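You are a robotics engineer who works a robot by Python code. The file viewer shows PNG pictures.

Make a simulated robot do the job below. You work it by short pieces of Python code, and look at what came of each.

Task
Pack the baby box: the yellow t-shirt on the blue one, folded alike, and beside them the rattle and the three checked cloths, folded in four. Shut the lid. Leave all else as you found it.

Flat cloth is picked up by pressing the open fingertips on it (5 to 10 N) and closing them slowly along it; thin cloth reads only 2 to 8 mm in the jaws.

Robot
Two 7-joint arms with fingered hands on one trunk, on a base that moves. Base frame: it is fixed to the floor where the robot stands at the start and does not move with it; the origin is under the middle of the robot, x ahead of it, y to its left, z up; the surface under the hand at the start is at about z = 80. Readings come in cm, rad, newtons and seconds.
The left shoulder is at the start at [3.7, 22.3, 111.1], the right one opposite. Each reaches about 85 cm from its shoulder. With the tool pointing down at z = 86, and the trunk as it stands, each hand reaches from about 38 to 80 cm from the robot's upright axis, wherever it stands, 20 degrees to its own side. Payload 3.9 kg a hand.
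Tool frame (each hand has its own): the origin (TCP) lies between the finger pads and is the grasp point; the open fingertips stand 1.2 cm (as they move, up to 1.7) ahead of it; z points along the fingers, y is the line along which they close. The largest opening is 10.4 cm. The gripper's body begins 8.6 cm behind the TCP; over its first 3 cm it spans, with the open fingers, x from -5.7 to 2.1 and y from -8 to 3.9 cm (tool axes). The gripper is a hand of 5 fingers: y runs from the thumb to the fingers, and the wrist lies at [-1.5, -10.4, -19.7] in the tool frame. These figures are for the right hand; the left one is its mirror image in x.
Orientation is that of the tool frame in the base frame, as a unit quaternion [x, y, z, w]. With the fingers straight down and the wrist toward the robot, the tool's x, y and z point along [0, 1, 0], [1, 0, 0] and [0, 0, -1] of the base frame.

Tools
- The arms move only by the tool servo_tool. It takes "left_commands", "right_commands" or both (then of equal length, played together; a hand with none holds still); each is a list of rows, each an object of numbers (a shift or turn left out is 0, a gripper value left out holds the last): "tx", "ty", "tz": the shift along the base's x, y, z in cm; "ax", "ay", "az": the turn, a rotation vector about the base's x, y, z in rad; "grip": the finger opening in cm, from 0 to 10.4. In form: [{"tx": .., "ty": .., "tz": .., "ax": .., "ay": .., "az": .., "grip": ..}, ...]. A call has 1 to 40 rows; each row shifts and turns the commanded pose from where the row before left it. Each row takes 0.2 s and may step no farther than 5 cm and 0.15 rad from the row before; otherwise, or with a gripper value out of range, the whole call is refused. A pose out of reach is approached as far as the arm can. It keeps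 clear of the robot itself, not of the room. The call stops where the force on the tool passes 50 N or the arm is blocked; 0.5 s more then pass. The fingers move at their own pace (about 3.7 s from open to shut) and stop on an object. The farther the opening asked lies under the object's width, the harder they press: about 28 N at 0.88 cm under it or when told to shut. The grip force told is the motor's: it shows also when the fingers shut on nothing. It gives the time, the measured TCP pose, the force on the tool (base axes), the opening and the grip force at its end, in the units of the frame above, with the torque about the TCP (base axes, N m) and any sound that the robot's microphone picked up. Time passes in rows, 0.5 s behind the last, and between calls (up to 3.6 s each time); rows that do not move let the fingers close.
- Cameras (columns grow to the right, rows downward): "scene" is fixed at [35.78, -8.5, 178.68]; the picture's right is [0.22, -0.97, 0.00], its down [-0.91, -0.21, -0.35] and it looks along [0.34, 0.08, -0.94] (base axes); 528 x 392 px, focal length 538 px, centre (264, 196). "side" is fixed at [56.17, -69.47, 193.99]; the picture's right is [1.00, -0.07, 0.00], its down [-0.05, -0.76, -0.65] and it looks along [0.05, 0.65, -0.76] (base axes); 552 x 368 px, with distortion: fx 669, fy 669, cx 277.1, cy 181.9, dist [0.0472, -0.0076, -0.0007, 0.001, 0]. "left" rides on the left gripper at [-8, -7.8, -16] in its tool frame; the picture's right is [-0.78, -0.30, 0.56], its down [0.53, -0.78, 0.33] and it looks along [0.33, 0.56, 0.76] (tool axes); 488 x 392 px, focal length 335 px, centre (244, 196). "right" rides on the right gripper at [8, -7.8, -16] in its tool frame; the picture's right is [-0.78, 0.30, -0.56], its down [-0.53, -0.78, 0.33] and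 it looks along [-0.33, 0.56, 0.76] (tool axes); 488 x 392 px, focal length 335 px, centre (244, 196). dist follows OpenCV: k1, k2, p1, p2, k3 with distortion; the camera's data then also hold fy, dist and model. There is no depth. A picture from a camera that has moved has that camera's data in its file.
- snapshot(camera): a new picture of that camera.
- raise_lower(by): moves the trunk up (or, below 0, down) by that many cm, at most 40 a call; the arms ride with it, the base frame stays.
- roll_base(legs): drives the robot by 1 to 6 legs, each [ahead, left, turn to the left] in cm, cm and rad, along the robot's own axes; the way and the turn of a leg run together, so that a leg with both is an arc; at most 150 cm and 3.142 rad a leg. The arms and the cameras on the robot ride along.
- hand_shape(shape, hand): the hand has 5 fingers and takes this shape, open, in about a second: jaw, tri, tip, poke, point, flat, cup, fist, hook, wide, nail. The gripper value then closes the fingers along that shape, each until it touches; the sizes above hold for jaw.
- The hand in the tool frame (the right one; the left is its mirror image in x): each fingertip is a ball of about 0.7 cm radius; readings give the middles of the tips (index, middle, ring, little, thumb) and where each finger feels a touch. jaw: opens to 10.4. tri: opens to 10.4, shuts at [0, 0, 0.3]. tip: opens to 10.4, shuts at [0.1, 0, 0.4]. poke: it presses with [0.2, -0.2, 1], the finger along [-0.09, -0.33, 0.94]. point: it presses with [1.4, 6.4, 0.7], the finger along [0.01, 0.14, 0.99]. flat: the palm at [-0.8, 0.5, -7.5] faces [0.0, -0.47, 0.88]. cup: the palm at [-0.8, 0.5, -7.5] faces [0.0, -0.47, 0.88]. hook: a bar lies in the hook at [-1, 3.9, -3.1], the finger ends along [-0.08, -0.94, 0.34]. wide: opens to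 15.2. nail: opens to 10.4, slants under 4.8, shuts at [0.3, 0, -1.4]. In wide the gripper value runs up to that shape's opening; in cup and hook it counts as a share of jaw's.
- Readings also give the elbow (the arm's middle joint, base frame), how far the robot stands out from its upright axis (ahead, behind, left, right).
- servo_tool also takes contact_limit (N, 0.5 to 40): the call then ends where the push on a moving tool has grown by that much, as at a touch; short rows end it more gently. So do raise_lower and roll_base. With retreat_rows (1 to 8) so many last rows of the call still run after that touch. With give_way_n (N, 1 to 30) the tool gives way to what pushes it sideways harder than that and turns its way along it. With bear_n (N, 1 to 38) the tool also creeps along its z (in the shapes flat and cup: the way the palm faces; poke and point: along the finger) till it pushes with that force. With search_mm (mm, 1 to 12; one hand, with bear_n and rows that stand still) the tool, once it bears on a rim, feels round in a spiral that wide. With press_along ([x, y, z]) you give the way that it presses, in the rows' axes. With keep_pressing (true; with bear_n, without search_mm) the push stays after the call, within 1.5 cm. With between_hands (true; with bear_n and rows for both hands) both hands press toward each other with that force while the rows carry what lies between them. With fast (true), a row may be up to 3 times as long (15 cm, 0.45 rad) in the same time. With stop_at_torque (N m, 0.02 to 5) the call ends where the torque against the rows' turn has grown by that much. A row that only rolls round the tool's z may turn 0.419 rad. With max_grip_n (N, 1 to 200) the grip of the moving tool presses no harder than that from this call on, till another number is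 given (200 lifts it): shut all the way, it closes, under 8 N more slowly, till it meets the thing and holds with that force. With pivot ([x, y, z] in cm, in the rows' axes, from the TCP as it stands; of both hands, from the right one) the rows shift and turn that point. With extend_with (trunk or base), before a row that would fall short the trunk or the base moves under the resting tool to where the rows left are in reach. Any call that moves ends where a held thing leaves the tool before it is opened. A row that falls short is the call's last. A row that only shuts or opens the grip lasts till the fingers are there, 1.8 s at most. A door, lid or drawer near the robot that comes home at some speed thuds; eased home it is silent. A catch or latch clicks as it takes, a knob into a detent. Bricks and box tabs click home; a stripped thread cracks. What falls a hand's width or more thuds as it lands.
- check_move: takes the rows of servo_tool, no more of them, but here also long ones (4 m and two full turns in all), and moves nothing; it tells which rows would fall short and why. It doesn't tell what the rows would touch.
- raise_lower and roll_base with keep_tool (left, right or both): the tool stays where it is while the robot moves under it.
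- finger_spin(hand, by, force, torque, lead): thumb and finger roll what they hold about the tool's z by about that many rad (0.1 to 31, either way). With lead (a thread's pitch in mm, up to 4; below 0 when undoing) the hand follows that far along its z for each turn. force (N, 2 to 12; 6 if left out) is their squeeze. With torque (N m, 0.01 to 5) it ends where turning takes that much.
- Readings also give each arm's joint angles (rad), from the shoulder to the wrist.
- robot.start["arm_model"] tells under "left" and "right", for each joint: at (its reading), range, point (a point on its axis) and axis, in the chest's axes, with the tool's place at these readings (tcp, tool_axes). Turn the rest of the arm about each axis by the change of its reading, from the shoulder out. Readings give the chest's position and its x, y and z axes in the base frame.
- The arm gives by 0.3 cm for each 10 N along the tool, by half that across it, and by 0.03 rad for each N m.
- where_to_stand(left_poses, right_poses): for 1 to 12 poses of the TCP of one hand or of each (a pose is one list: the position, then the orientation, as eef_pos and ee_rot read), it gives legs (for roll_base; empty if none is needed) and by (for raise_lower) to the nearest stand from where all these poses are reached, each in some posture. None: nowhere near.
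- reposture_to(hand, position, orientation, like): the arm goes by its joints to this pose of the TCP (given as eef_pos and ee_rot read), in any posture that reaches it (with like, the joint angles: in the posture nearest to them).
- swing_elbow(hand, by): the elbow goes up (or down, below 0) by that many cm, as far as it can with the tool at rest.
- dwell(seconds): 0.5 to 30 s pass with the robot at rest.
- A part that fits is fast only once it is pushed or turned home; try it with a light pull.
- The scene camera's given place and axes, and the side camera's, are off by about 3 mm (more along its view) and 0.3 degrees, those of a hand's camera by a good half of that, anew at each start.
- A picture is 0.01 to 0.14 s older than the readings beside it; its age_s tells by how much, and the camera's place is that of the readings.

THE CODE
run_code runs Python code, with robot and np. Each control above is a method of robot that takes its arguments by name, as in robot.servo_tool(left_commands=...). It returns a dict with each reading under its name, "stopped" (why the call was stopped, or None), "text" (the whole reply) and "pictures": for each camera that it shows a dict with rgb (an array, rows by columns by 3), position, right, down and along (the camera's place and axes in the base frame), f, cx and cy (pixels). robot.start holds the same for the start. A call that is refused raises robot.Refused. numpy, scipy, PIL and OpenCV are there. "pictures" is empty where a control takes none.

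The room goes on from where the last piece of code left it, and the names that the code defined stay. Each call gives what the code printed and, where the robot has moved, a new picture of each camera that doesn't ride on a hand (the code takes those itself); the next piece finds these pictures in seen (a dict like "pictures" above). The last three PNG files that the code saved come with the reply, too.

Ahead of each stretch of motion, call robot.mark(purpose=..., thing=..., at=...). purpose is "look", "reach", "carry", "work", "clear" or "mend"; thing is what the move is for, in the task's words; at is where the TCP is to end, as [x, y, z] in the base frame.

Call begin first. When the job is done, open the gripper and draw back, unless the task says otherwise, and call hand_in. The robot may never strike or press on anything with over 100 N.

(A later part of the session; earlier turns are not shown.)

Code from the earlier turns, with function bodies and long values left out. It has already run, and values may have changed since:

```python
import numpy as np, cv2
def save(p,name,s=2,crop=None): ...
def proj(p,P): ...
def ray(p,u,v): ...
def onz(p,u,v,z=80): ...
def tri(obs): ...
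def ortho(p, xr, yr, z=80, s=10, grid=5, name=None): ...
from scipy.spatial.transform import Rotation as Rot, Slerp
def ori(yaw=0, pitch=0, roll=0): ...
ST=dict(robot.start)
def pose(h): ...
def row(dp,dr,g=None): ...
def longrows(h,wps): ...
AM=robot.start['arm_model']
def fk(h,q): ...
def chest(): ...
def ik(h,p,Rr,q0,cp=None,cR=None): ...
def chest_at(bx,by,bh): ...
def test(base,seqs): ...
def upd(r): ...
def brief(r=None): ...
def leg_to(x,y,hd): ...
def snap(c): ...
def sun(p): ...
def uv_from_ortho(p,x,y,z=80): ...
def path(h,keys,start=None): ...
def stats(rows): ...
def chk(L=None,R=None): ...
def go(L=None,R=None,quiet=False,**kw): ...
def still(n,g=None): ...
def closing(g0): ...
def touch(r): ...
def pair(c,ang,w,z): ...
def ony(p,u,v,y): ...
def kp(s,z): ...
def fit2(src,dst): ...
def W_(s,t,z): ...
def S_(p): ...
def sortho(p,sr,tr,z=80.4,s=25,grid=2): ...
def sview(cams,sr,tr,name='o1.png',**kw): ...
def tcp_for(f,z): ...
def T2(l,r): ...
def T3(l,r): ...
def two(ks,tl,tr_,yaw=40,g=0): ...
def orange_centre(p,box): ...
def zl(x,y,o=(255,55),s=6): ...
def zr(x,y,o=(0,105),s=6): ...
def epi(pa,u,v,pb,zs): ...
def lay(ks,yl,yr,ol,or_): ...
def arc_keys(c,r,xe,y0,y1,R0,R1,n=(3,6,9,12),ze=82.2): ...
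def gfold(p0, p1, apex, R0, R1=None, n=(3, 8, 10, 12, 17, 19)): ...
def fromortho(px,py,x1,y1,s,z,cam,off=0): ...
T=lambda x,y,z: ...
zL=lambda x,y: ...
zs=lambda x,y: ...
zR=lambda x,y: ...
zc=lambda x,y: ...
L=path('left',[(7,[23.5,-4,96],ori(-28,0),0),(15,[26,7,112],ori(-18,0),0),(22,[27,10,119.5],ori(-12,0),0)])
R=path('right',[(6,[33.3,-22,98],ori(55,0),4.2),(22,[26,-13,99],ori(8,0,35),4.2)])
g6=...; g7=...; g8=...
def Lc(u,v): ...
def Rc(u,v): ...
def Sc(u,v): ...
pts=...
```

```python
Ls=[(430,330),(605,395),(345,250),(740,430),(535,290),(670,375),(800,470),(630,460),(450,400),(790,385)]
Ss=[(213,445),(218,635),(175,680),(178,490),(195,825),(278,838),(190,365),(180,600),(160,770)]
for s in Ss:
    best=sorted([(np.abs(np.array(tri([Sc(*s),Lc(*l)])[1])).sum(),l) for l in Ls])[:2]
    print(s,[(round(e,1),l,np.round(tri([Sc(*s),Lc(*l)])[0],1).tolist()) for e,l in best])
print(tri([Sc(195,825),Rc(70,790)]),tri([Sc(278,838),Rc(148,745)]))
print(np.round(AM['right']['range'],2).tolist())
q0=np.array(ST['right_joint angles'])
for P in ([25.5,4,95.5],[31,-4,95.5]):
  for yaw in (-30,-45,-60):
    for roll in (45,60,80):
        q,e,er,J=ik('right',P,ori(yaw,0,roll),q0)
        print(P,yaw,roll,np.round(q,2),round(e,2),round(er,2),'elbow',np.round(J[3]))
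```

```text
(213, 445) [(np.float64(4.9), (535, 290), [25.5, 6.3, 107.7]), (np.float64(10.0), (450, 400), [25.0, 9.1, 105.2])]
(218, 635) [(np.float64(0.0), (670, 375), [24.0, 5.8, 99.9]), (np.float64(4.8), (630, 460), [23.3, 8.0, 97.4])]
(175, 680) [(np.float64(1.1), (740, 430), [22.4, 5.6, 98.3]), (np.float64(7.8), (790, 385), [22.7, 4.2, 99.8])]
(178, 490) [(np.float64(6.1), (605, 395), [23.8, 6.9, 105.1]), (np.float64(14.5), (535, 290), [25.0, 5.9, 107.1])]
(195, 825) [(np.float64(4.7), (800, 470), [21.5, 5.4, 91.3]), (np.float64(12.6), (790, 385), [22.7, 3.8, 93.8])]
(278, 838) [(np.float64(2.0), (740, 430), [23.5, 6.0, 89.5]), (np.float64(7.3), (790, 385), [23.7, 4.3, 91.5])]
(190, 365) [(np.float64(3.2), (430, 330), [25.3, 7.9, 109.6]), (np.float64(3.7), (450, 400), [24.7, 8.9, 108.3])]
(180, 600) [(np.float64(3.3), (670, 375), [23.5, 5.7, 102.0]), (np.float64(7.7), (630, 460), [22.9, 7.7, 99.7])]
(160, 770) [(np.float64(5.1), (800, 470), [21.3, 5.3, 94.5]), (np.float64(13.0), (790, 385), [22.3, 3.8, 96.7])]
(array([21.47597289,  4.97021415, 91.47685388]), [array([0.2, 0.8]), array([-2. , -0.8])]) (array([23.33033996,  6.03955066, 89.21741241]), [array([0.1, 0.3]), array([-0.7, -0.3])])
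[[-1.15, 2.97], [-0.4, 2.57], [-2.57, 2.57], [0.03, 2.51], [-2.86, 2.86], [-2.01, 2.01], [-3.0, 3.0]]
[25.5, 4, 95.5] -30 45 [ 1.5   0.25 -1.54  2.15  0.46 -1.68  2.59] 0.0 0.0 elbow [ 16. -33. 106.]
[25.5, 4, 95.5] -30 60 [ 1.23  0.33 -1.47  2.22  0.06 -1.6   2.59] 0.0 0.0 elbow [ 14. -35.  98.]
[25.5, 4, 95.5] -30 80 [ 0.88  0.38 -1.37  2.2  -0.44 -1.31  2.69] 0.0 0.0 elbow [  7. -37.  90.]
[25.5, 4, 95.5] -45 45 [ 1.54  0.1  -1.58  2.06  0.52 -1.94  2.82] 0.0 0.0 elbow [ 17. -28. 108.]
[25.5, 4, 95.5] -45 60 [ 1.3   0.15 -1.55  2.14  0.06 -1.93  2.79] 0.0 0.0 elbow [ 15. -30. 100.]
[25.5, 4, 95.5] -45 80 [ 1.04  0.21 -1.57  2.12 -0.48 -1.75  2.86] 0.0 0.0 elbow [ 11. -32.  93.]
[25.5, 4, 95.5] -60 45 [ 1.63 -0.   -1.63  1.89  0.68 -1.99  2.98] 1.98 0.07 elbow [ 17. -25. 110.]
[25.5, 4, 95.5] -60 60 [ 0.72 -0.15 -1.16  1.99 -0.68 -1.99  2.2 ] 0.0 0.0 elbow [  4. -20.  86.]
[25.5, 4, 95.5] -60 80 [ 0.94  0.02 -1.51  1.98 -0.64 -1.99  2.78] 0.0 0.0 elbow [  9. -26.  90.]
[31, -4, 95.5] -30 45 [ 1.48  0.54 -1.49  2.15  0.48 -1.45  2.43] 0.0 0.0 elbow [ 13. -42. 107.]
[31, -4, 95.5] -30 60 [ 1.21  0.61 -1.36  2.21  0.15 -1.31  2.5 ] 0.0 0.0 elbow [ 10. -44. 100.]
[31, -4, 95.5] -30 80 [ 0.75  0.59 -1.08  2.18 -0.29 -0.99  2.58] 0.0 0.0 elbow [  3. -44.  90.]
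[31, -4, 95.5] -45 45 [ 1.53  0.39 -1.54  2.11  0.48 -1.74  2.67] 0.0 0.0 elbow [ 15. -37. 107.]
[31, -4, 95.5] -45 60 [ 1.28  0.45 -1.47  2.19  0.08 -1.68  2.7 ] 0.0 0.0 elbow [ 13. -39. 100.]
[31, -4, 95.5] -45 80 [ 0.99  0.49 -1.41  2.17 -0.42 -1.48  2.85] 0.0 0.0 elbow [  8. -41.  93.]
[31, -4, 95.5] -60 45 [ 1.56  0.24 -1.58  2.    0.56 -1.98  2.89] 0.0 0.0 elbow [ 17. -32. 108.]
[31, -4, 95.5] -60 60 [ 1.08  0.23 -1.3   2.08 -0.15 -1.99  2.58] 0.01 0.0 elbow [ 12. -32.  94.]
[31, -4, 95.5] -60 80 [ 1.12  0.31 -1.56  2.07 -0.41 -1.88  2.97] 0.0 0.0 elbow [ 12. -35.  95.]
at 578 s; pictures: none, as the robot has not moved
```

```python
q0l=np.array(ST['left_joint angles'])
for P in ([27,10,119.5],[32,8,119.5],[33,3,119.5]):
  for yaw in (0,10,20,30):
    for pitch in (0,20,35):
        q,e,er,J=ik('left',P,ori(yaw,pitch,0),q0l)
        if e<0.1: print(P,yaw,pitch,np.round(q,2),round(e,2),round(er,2),'elbow',np.round(J[3]))
print([ (k,ST[k]) for k in ST if 'finger' in k and 'right' in k])
print(ST.keys())
```

```text
[27, 10, 119.5] 0 0 [ 2.06  0.64 -1.16  1.78  1.43 -1.87  1.07] 0.0 0.0 elbow [  9.  36. 123.]
[27, 10, 119.5] 0 20 [ 2.02  0.74 -1.13  2.09  1.16 -1.77  1.2 ] 0.0 0.0 elbow [  8.  39. 121.]
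[27, 10, 119.5] 0 35 [ 1.94  0.79 -1.13  2.29  0.88 -1.73  1.28] 0.0 0.0 elbow [  7.  40. 119.]
[27, 10, 119.5] 10 0 [ 2.09  0.6  -1.19  1.77  1.4  -1.95  1.24] 0.0 0.0 elbow [ 10.  35. 124.]
[27, 10, 119.5] 10 20 [ 2.06  0.66 -1.19  2.06  1.12 -1.91  1.35] 0.0 0.0 elbow [  9.  37. 123.]
[27, 10, 119.5] 10 35 [ 2.01  0.69 -1.22  2.26  0.84 -1.92  1.42] 0.0 0.0 elbow [  9.  37. 121.]
[27, 10, 119.5] 20 0 [ 2.16  0.57 -1.29  1.75  1.42 -1.99  1.4 ] 0.0 0.0 elbow [  9.  34. 126.]
[27, 10, 119.5] 20 20 [ 2.17  0.6  -1.33  2.02  1.15 -1.99  1.52] 0.0 0.0 elbow [  9.  35. 126.]
[27, 10, 119.5] 20 35 [ 2.21  0.6  -1.45  2.2   0.94 -1.99  1.64] 0.0 0.0 elbow [  8.  35. 126.]
[27, 10, 119.5] 30 0 [ 2.27  0.54 -1.44  1.71  1.49 -1.99  1.57] 0.0 0.0 elbow [  8.  33. 128.]
[27, 10, 119.5] 30 20 [ 2.33  0.53 -1.54  1.95  1.26 -1.99  1.71] 0.0 0.0 elbow [  7.  33. 130.]
[27, 10, 119.5] 30 35 [ 2.42  0.49 -1.7   2.11  1.1  -1.99  1.85] 0.0 0.0 elbow [  6.  31. 132.]
[32, 8, 119.5] 0 0 [ 2.05  0.54 -1.2   1.59  1.35 -1.8   0.98] 0.0 0.0 elbow [ 11.  33. 123.]
[32, 8, 119.5] 0 20 [ 1.99  0.65 -1.19  1.92  1.07 -1.69  1.14] 0.0 0.0 elbow [ 10.  36. 121.]
[32, 8, 119.5] 0 35 [ 1.92  0.71 -1.2   2.13  0.79 -1.64  1.24] 0.0 0.0 elbow [  9.  38. 119.]
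[32, 8, 119.5] 10 0 [ 2.08  0.5  -1.24  1.58  1.32 -1.88  1.14] 0.0 0.0 elbow [ 11.  32. 124.]
[32, 8, 119.5] 10 20 [ 2.04  0.58 -1.25  1.89  1.03 -1.82  1.29] 0.0 0.0 elbow [ 11.  34. 123.]
[32, 8, 119.5] 10 35 [ 1.99  0.61 -1.28  2.09  0.75 -1.82  1.37] 0.0 0.0 elbow [ 11.  35. 121.]
[32, 8, 119.5] 20 0 [ 2.1   0.46 -1.27  1.55  1.29 -1.96  1.3 ] 0.0 0.0 elbow [ 12.  31. 125.]
[32, 8, 119.5] 20 20 [ 2.08  0.5  -1.3   1.84  1.01 -1.95  1.42] 0.0 0.0 elbow [ 11.  32. 124.]
[32, 8, 119.5] 20 35 [ 2.04  0.51 -1.36  2.02  0.74 -1.98  1.49] 0.0 0.0 elbow [ 12.  32. 123.]
[32, 8, 119.5] 30 0 [ 2.17  0.42 -1.38  1.51  1.34 -1.99  1.46] 0.0 0.0 elbow [ 11.  29. 127.]
[32, 8, 119.5] 30 20 [ 2.2   0.43 -1.47  1.77  1.09 -1.99  1.59] 0.0 0.0 elbow [ 11.  30. 127.]
[32, 8, 119.5] 30 35 [ 2.26  0.42 -1.62  1.93  0.93 -1.99  1.72] 0.0 0.0 elbow [ 10.  29. 129.]
[33, 3, 119.5] 0 0 [ 2.06  0.4  -1.23  1.5   1.33 -1.79  1.03] 0.0 0.0 elbow [ 13.  29. 124.]
[33, 3, 119.5] 0 20 [ 2.02  0.5  -1.24  1.84  1.04 -1.7   1.2 ] 0.0 0.0 elbow [ 12.  32. 122.]
[33, 3, 119.5] 0 35 [ 1.95  0.55 -1.26  2.04  0.74 -1.68  1.31] 0.0 0.0 elbow [ 12.  33. 120.]
[33, 3, 119.5] 10 0 [ 2.09  0.36 -1.27  1.47  1.3  -1.86  1.18] 0.0 0.0 elbow [ 13.  28. 125.]
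[33, 3, 119.5] 10 20 [ 2.06  0.43 -1.29  1.79  1.01 -1.83  1.34] 0.0 0.0 elbow [ 12.  30. 124.]
[33, 3, 119.5] 10 35 [ 2.01  0.45 -1.34  1.99  0.73 -1.84  1.43] 0.0 0.0 elbow [ 13.  30. 122.]
[33, 3, 119.5] 20 0 [ 2.11  0.31 -1.3   1.44  1.27 -1.94  1.33] 0.0 0.0 elbow [ 13.  26. 126.]
[33, 3, 119.5] 20 20 [ 2.09  0.35 -1.34  1.73  1.   -1.95  1.47] 0.0 0.0 elbow [ 13.  27. 125.]
[33, 3, 119.5] 20 35 [ 2.07  0.36 -1.41  1.9   0.74 -1.98  1.54] 0.0 0.0 elbow [ 13.  27. 124.]
[33, 3, 119.5] 30 0 [ 2.16  0.27 -1.38  1.38  1.31 -1.99  1.48] 0.0 0.0 elbow [ 12.  25. 127.]
[33, 3, 119.5] 30 20 [ 2.19  0.28 -1.48  1.64  1.09 -1.99  1.62] 0.0 0.0 elbow [ 12.  25. 128.]
[33, 3, 119.5] 30 35 [ 2.26  0.26 -1.64  1.79  0.94 -1.99  1.75] 0.0 0.0 elbow [ 11.  24. 129.]
[('right_finger_gap', 3.81), ('right_finger_force', 0.0), ('right_fingertips', [[0.68, 2.73, 0.46], [-1.13, 2.82, 0.44], [-2.75, 2.83, -0.02], [-4.3, 3.02, -1.17], [-0.13, -2.87, 0.28]])]
dict_keys(['stopped', 'text', 't', 'left_eef_pos', 'left_ee_rot', 'left_ft_force', 'left_torque', 'left_finger_gap', 'left_finger_force', 'left_shape', 'left_fingertips', 'left_joint angles', 'left_elbow', 'right_eef_pos', 'right_ee_rot', 'right_ft_force', 'right_torque', 'right_finger_gap', 'right_finger_force', 'right_shape', 'right_fingertips', 'right_joint angles', 'right_elbow', 'trunk travel left (down, up)', 'robot x, y, heading', 'stands out', 'chest position', 'chest axes', 'pictures', 'arm_model', "left joints allow a turn about the tool's z of", "right joints allow a turn about the tool's z of", 'left_mean force', 'right_mean force', 'right_still pressing with', 'stopped in row 4 (left hand)', 'left_touch', 'right_touch', 'stopped in row 4 (right hand)', 'stopped in row 5 (left hand)', 'stopped in row 11 (right hand)'])
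at 578 s; pictures: none, as the robot has not moved
```

```python
oRg=ori(-35,0,58)
L=path('left',[(1,[27.1,9.95,119.5],ori(-11,0),0),(13,[31.9,6.05,119.5],ori(17,5),0),(15,[32,6,119.5],ori(18,5),0)])
R=path('right',[(15,[27.3,-8,97],oRg,4.0)])
if chk(L,R):
    robot.mark(purpose="reach",thing="green checked cloth",at=[33,-0.5,95.5])
    go(L,R)
    for i in range(3):
        g6=snap('left');g7=snap('right');g8=snap('side')
    save(g6,'a.png',4,(244,200,488,392));save(g7,'b.png',2);save(g8,'c.png',5,(30,120,200,320))
```

```text
L (15, np.float64(0.73), np.float64(0.041))
R (15, np.float64(0.37), np.float64(0.056))
['every row is in reach']
t=580.9 stopped=None
left: p=[31.95, 6.05, 119.53] F=[-0.3, -0.2, 0.0] gap=0.64 gf=14.4 q=[2.23, 0.46, -1.46, 1.62, 1.36, -1.81, 1.36]
right: p=[27.35, -7.92, 97.0] F=[0.4, 1.0, 0.9] gap=3.81 gf=0.1 q=[1.35, 0.71, -1.48, 2.4, 0.21, -1.49, 2.64]
at 581 s; pictures: scene, side, a.png, b.png, c.png
```

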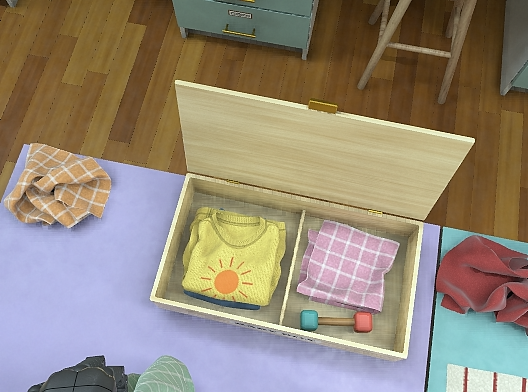

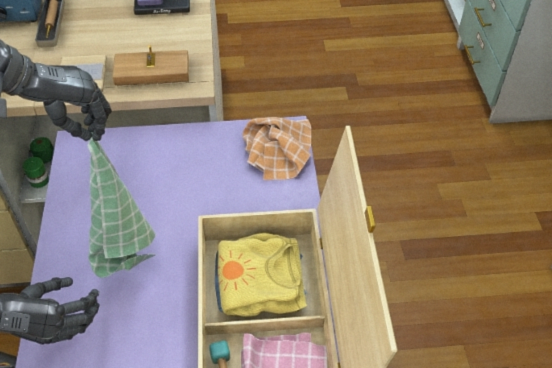

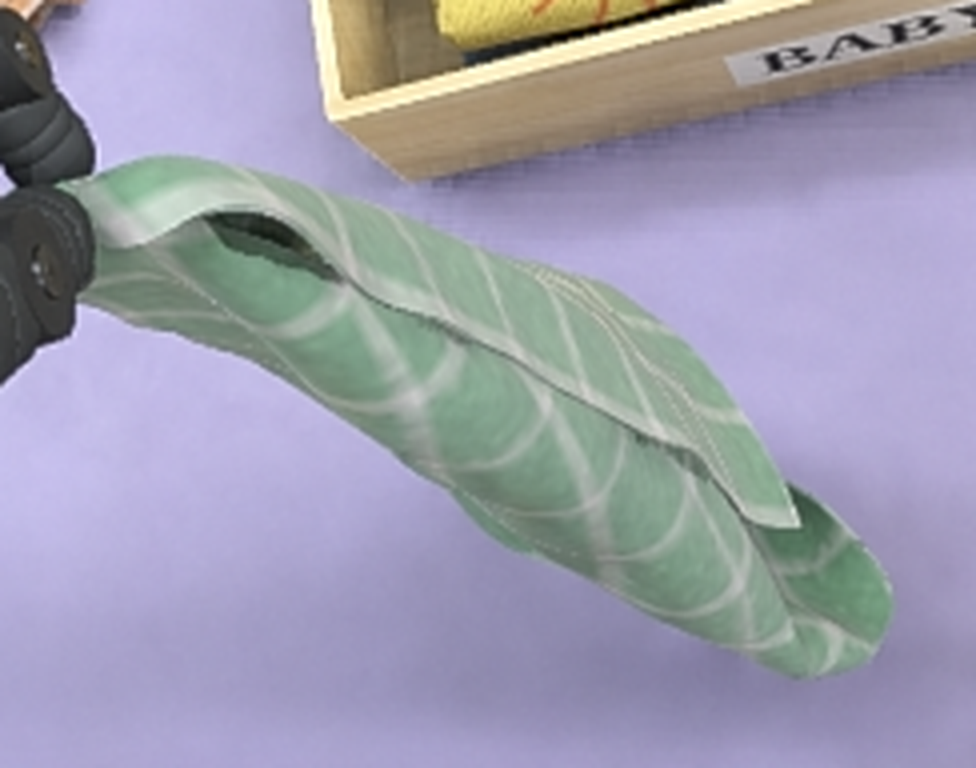

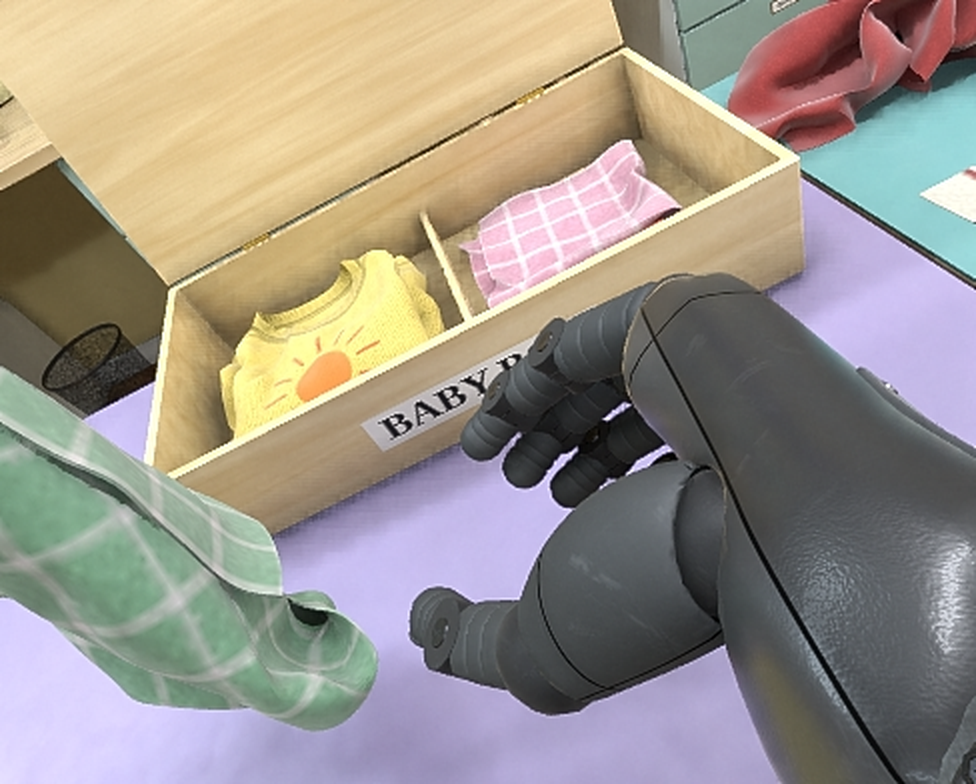

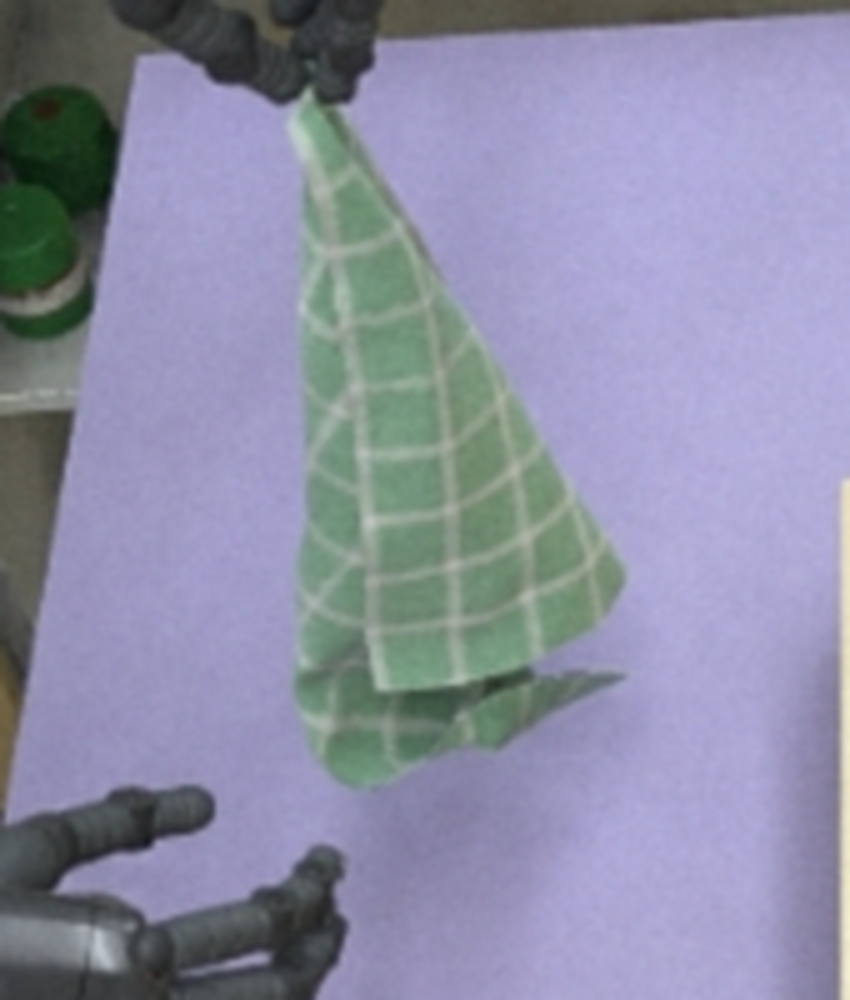

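```python
def Lc(u,v): return (g6,244+u/4,200+v/4)
def Rc(u,v): return (g7,u/2,v/2)
def Sc(u,v): return (g8,30+u/5,120+v/5)
pts={'corner':[Lc(800,527),Rc(281,596),Sc(379,689)],
'bot1':[Lc(750,425),Sc(459,683)],
'up1':[Lc(712,480),Sc(371,630)],
'up2':[Lc(690,455),Sc(369,580)],
'body1':[Lc(742,595),Rc(178,592),Sc(308,607)],
'body2':[Lc(695,500),Rc(135,520),Sc(358,562)],
'body3':[Lc(790,640),Rc(250,650),Sc(335,672)],
'body4':[Lc(832,630),Rc(307,682),Sc(330,725)],
}
for k,v in pts.items():
    X,e=tri(v);print(k,np.round(X,1),e)
save(g7,'a.png',5,(20,200,230,380))
p,Rr=pose('right');print([np.round(p+Rr.apply(t),1) for t in ST['right_fingertips']])
```

```text
corner [30.2  0.4 94. ] [array([-0.6, -0.2]), array([-1. , -0.2]), array([-0.2,  0.6])]
bot1 [32.9  0.9 93.4] [array([-0.5, -0.4]), array([-0.2,  0.2])]
up1 [30.8  1.4 96.8] [array([3.6, 3.4]), array([ 1.9, -1.5])]
up2 [31.1  1.4 99.6] [array([2.2, 2. ]), array([ 1.1, -0.9])]
body1 [28.6  1.2 98.2] [array([ 1.4, -1.5]), array([-2. ,  2.5]), array([ 0. , -0.1])]
body2 [ 30.5   1.6 100. ] [array([-0.5, -2.3]), array([-2.6,  1.7]), array([-0.6,  0.8])]
body3 [28.3  1.2 94.3] [array([-2.5, -6.2]), array([2.1, 2.3]), array([-2.4, -0.2])]
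body4 [28.   0.6 91.8] [array([-1.6,  0.2]), array([ 2.1, -1.8]), array([-0.4, -0.2])]
[array([30. , -8.9, 97.3]), array([29.4, -9.6, 95.8]), array([ 28.7, -10.7,  94.7]), array([ 28. , -12.3,  94. ]), array([25.2, -6.2, 96.8])]
at 581 s; pictures: a.png
```

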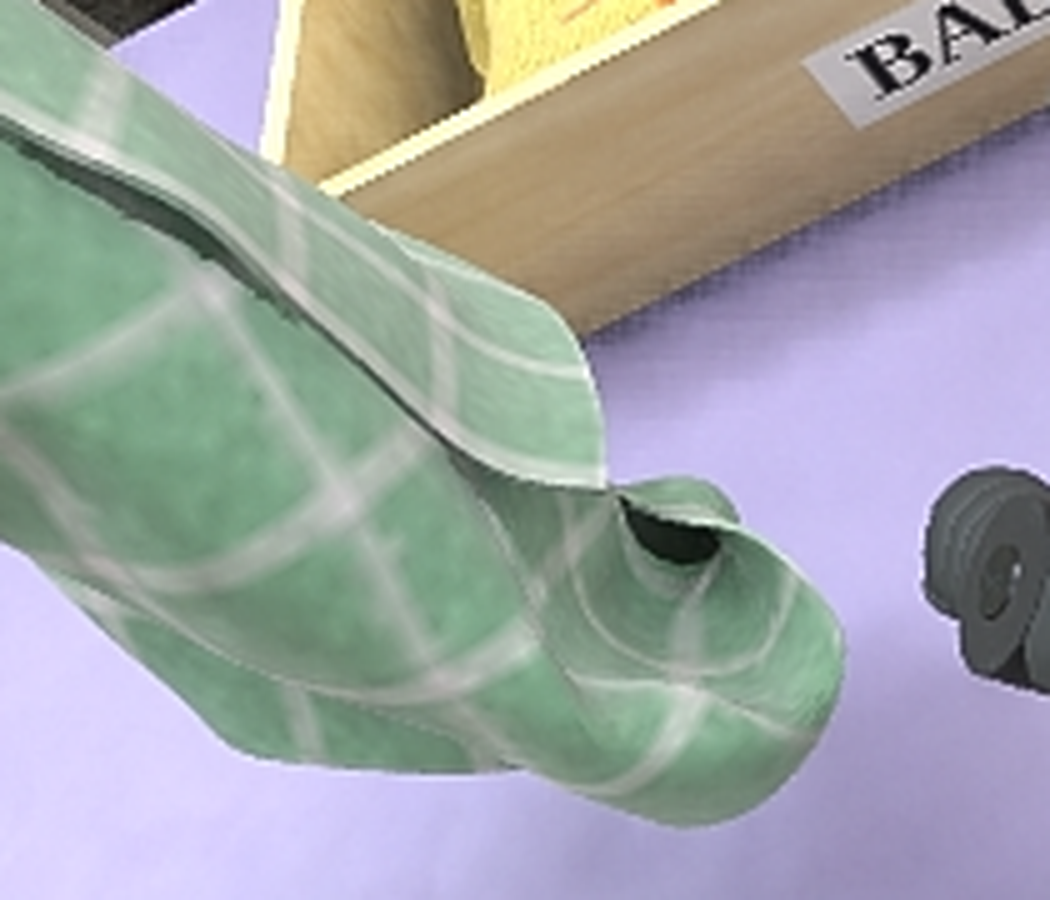

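```python
oRg=ori(-50,0,66)
def tcp_for(tip,Rr,i=4,h='right'): return np.array(tip,float)-Rr.apply(ST[h+'_fingertips'][i])
keys=[(6,tcp_for([27.4,-0.9,95.2],oRg),oRg,4.0),(9,tcp_for([29.4,1.0,94.8],oRg),oRg,4.0),(12,tcp_for([30.7,2.1,94.8],oRg),oRg,4.0),(14,tcp_for([31.7,2.5,94.9],oRg),oRg,4.0)]
R=path('right',keys)
if chk(None,R):
    go(None,R)
    g6=snap('left');g7=snap('right');g8=snap('side')
    save(g6,'a.png',4,(244,200,488,392));save(g7,'b.png',4,(100,160,340,380));save(g8,'c.png',6,(40,180,200,320))
```

```text
R (14, np.float64(1.01), np.float64(0.05))
['every row is in reach']
t=584.0 stopped=None
left: p=[31.95, 6.13, 119.53] F=[-0.3, -0.3, -0.1] gap=0.64 gf=14.8 q=[2.23, 0.46, -1.46, 1.62, 1.36, -1.81, 1.37]
right: p=[33.28, 0.25, 95.03] F=[0.2, 0.7, 0.3] gap=3.81 gf=0.1 q=[1.03, 0.24, -1.29, 2.01, -0.22, -1.69, 2.57]
at 585 s; pictures: scene, side, a.png, b.png, c.png
```

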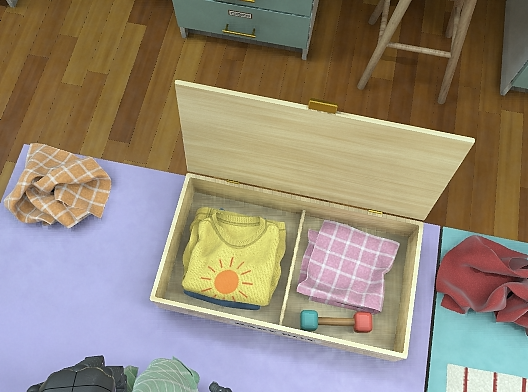

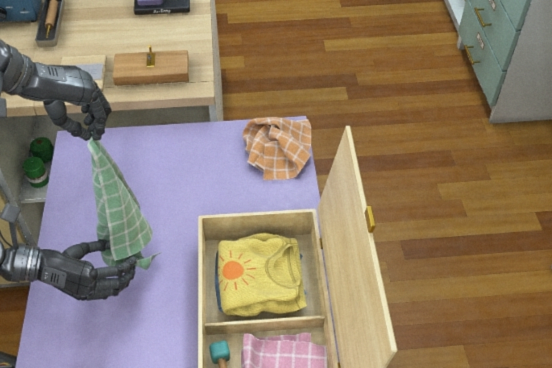

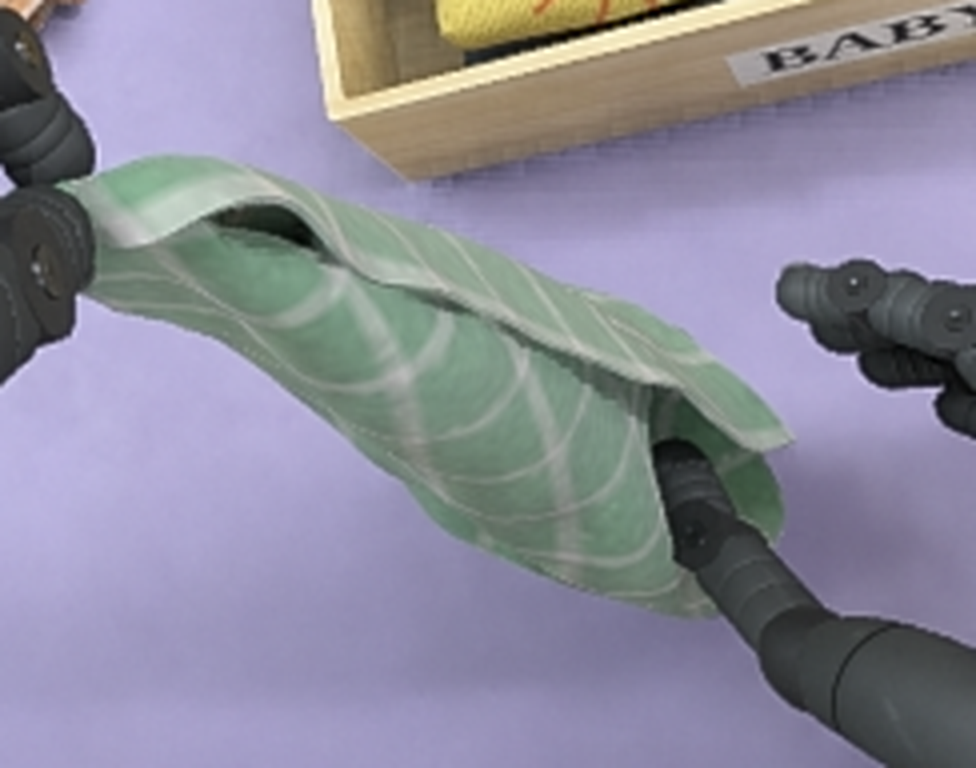

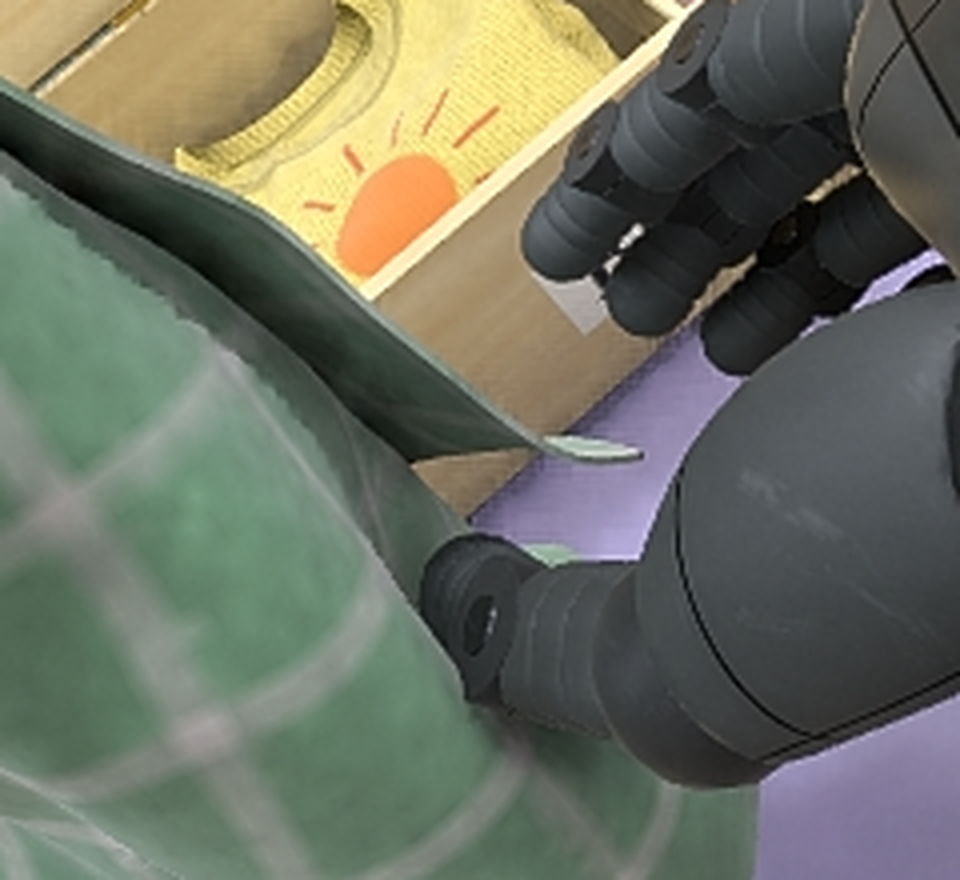

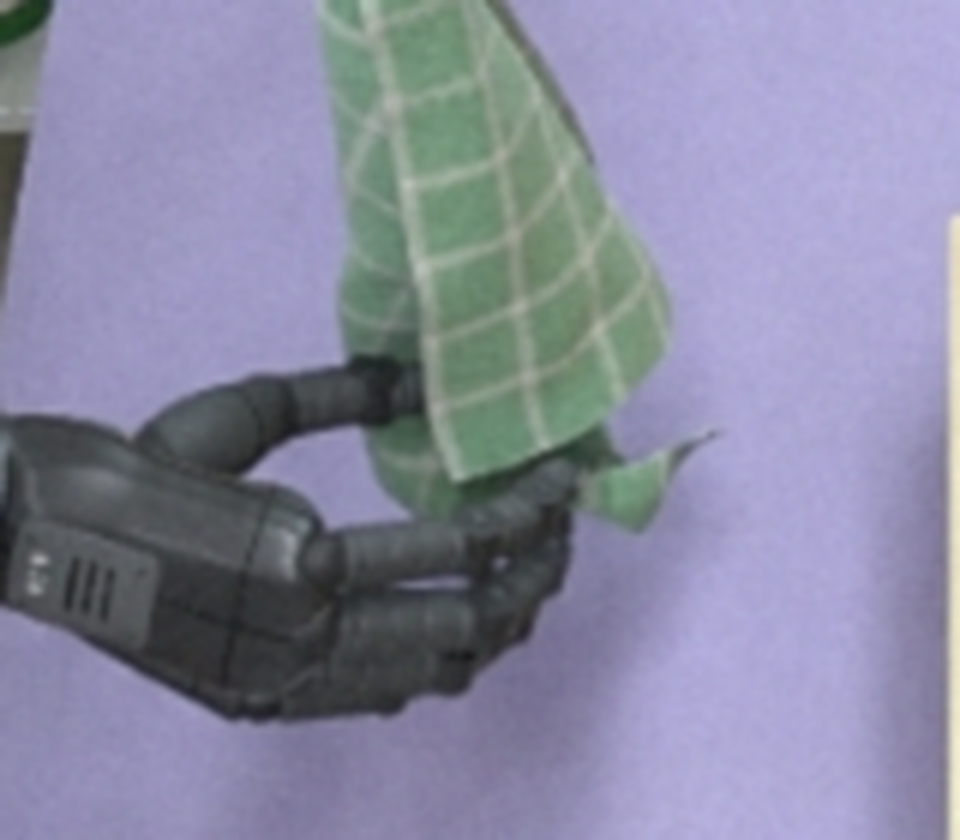

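```python
def Rc(u,v): return (g7,100+u/4,160+v/4)
def Sc(u,v): return (g8,40+u/6,180+v/6)
for k,v in {'corner':[Lc(793,441),Rc(642,457),Sc(456,482)],'up1':[Lc(700,400),Sc(440,410)],'bot1':[Lc(722,360),Sc(545,450)],'in11':[Lc(645,345),Sc(527,380)]}.items():
    X,e=tri(v);print(k,np.round(X,1),e, 'tool',np.round(pose('right')[1].inv().apply(X-pose('right')[0]),1))
```

```text
corner [32.2 -0.1 94. ] [array([1.6, 0.4]), array([-1.5,  1. ]), array([ 0.3, -0.2])] tool [-1.4 -0.4 -0.6]
up1 [32.5  1.1 96.5] [array([5.6, 4.8]), array([ 2.8, -2.4])] tool [ 1.4 -1.2 -0.7]
bot1 [34.6  1.2 93.4] [array([0.1, 0. ]), array([ 0., -0.])] tool [-0.8  0.1  2.1]
in11 [34.5  2.5 95.6] [array([2.4, 1.9]), array([ 1.2, -1.1])] tool [ 1.5 -0.9  1.9]
at 585 s; pictures: none, as the robot has not moved
```

```python
p,Rr=pose('right')
p1=p+Rr.apply([0.1,-0.3,0.55])
R=path('right',[(3,p1,Rr,2.6)])+closing(2.6)
go(None,R,max_grip_n=15)
robot.mark(purpose="work",thing="green checked cloth",at=[31,-7,111])
R=path('right',[(5,p1+np.array([-0.5,-4,2.5]),ori(-40,0,60),0)])
go(None,R)
g6=snap('left');g7=snap('right');g8=snap('side')
save(g6,'a.png',4,(244,200,488,392));save(g7,'b.png',3,(40,120,340,390));save(g8,'c.png',5,(30,120,200,320))
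```

```text
t=589.7 stopped=None
left: p=[31.94, 6.13, 119.53] F=[-0.1, -0.3, -0.1] gap=0.64 gf=15.2 q=[2.23, 0.46, -1.46, 1.62, 1.36, -1.81, 1.37]
right: p=[33.53, 0.81, 94.92] F=[0.8, 0.9, 0.9] gap=0.31 gf=15.2 q=[1.03, 0.22, -1.29, 1.99, -0.22, -1.68, 2.57]
t=591.4 stopped=None
left: p=[31.94, 6.05, 119.54] F=[-0.1, -0.3, 0.0] gap=0.64 gf=14.7 q=[2.23, 0.46, -1.46, 1.62, 1.36, -1.81, 1.36]
right: p=[32.89, -3.24, 97.39] F=[0.6, 0.8, 0.4] gap=0.29 gf=15.2 q=[1.1, 0.42, -1.18, 2.15, 0.06, -1.57, 2.4]
at 592 s; pictures: scene, side, a.png, b.png, c.png
```

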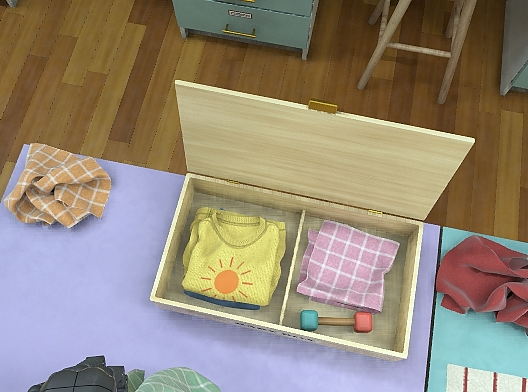

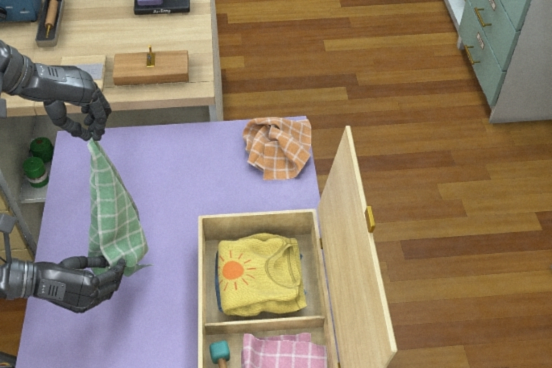

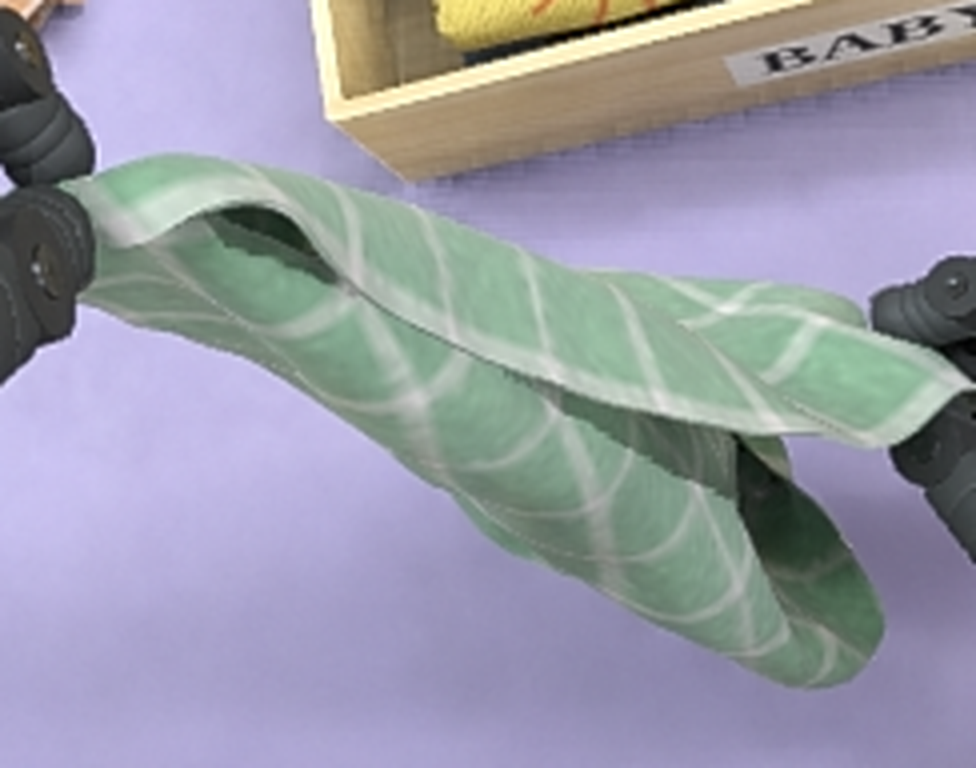

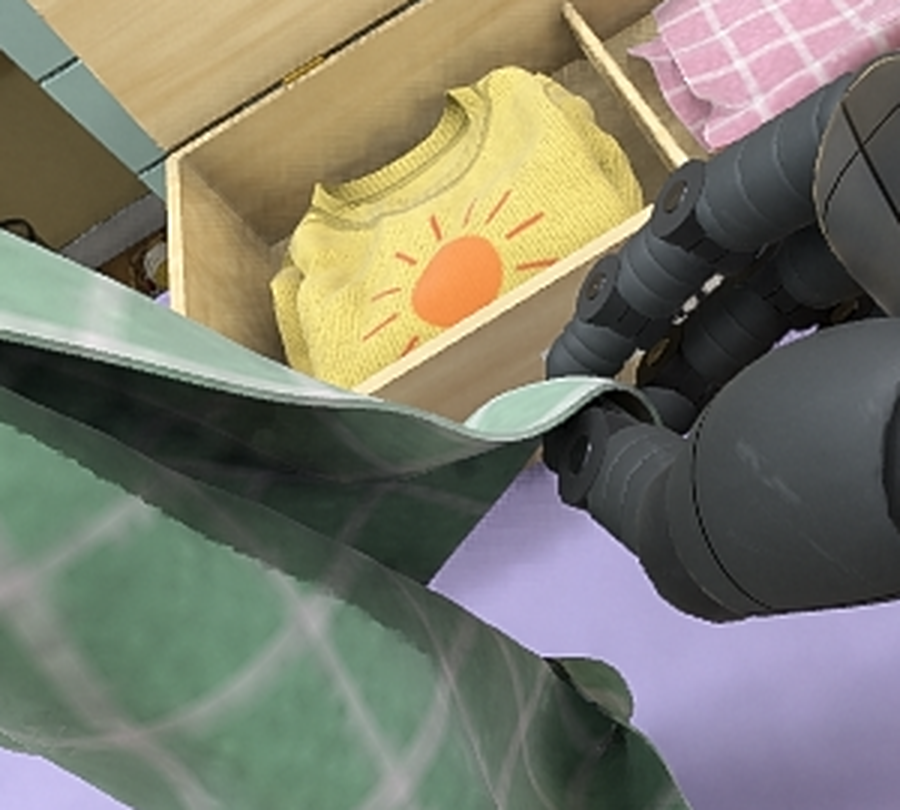

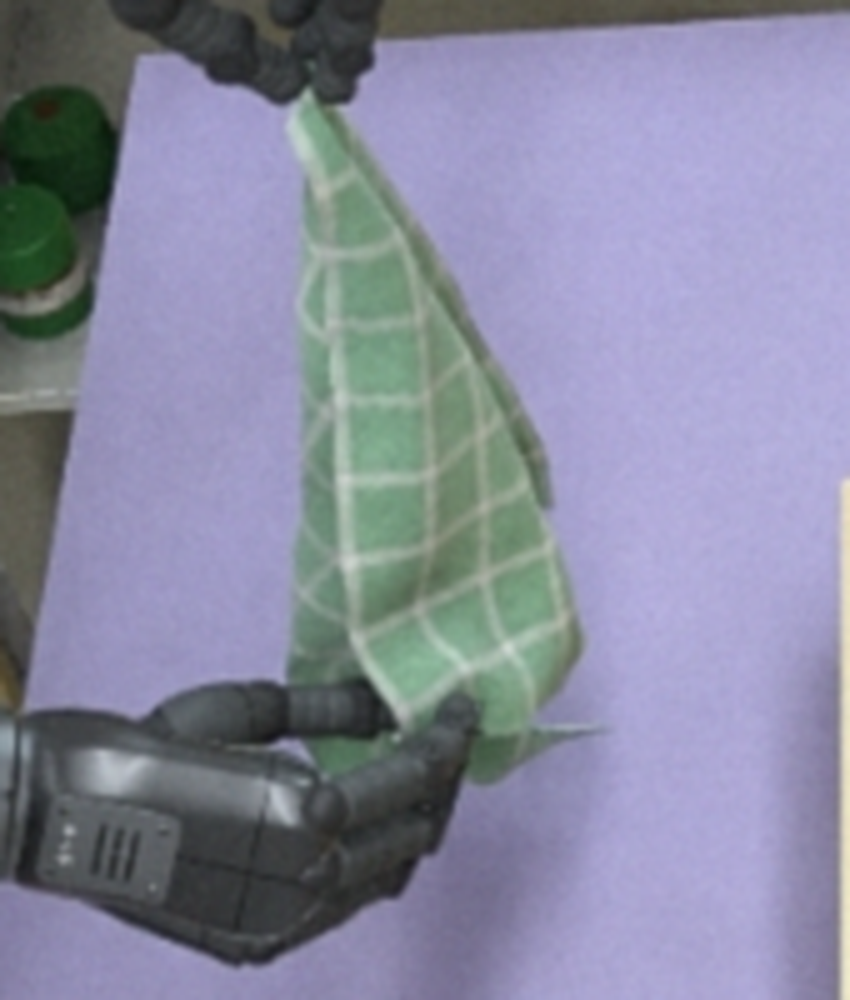

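```python
pl,Rl=pose('left');pr,Rr=pose('right')
def level_rows(c1,d1,Rl1,Rr1,n=16):
    pl,Rl=pose('left');pr,Rr=pose('right')
    c0_=(pl+pr)/2;v=pl-pr;d0=np.linalg.norm(v);u0=v/d0;u1=np.array([0,1.,0])
    ang=np.arccos(u0@u1);KL=[];KR=[]
    sl=Slerp([0,1],Rot.concatenate([Rl,Rl1]));sr=Slerp([0,1],Rot.concatenate([Rr,Rr1]))
    for i in range(1,n+1):
        t=i/n;s=0.5*t+0.5*(3*t*t-2*t**3)
        u=(np.sin((1-s)*ang)*u0+np.sin(s*ang)*u1)/np.sin(ang);c=c0_+(np.array(c1)-c0_)*s;d=d0+(d1-d0)*s
        KL.append((i,c+u*d/2,sl(s),0));KR.append((i,c-u*d/2,sr(s),0))
    return path('left',KL),path('right',KR)
L,R=level_rows([35,5.5,113],24.6,ori(-10,0,0),ori(8,0,0),18)
if chk(L,R):
    go(L,R)
    for i in range(2): g6=snap('left');g7=snap('right');g8=snap('side')
    save(g6,'a.png',2);save(g7,'b.png',2);save(g8,'c.png',4,(20,80,240,350))
```

```text
L (18, np.float64(1.04), np.float64(0.034))
R (18, np.float64(1.19), np.float64(0.092))
['every row is in reach']
t=598.1 stopped=None
left: p=[35.0, 17.77, 113.03] F=[-0.3, -0.4, 0.3] gap=0.62 gf=15.2 q=[2.02, 0.85, -1.4, 1.66, 1.46, -1.47, 0.66]
right: p=[35.07, -6.73, 112.9] F=[0.6, 0.7, 0.5] gap=0.29 gf=14.9 q=[1.83, 0.3, -1.12, 1.53, 1.13, -1.74, 0.96]
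at 599 s; pictures: scene, side, a.png, b.png, c.png
```

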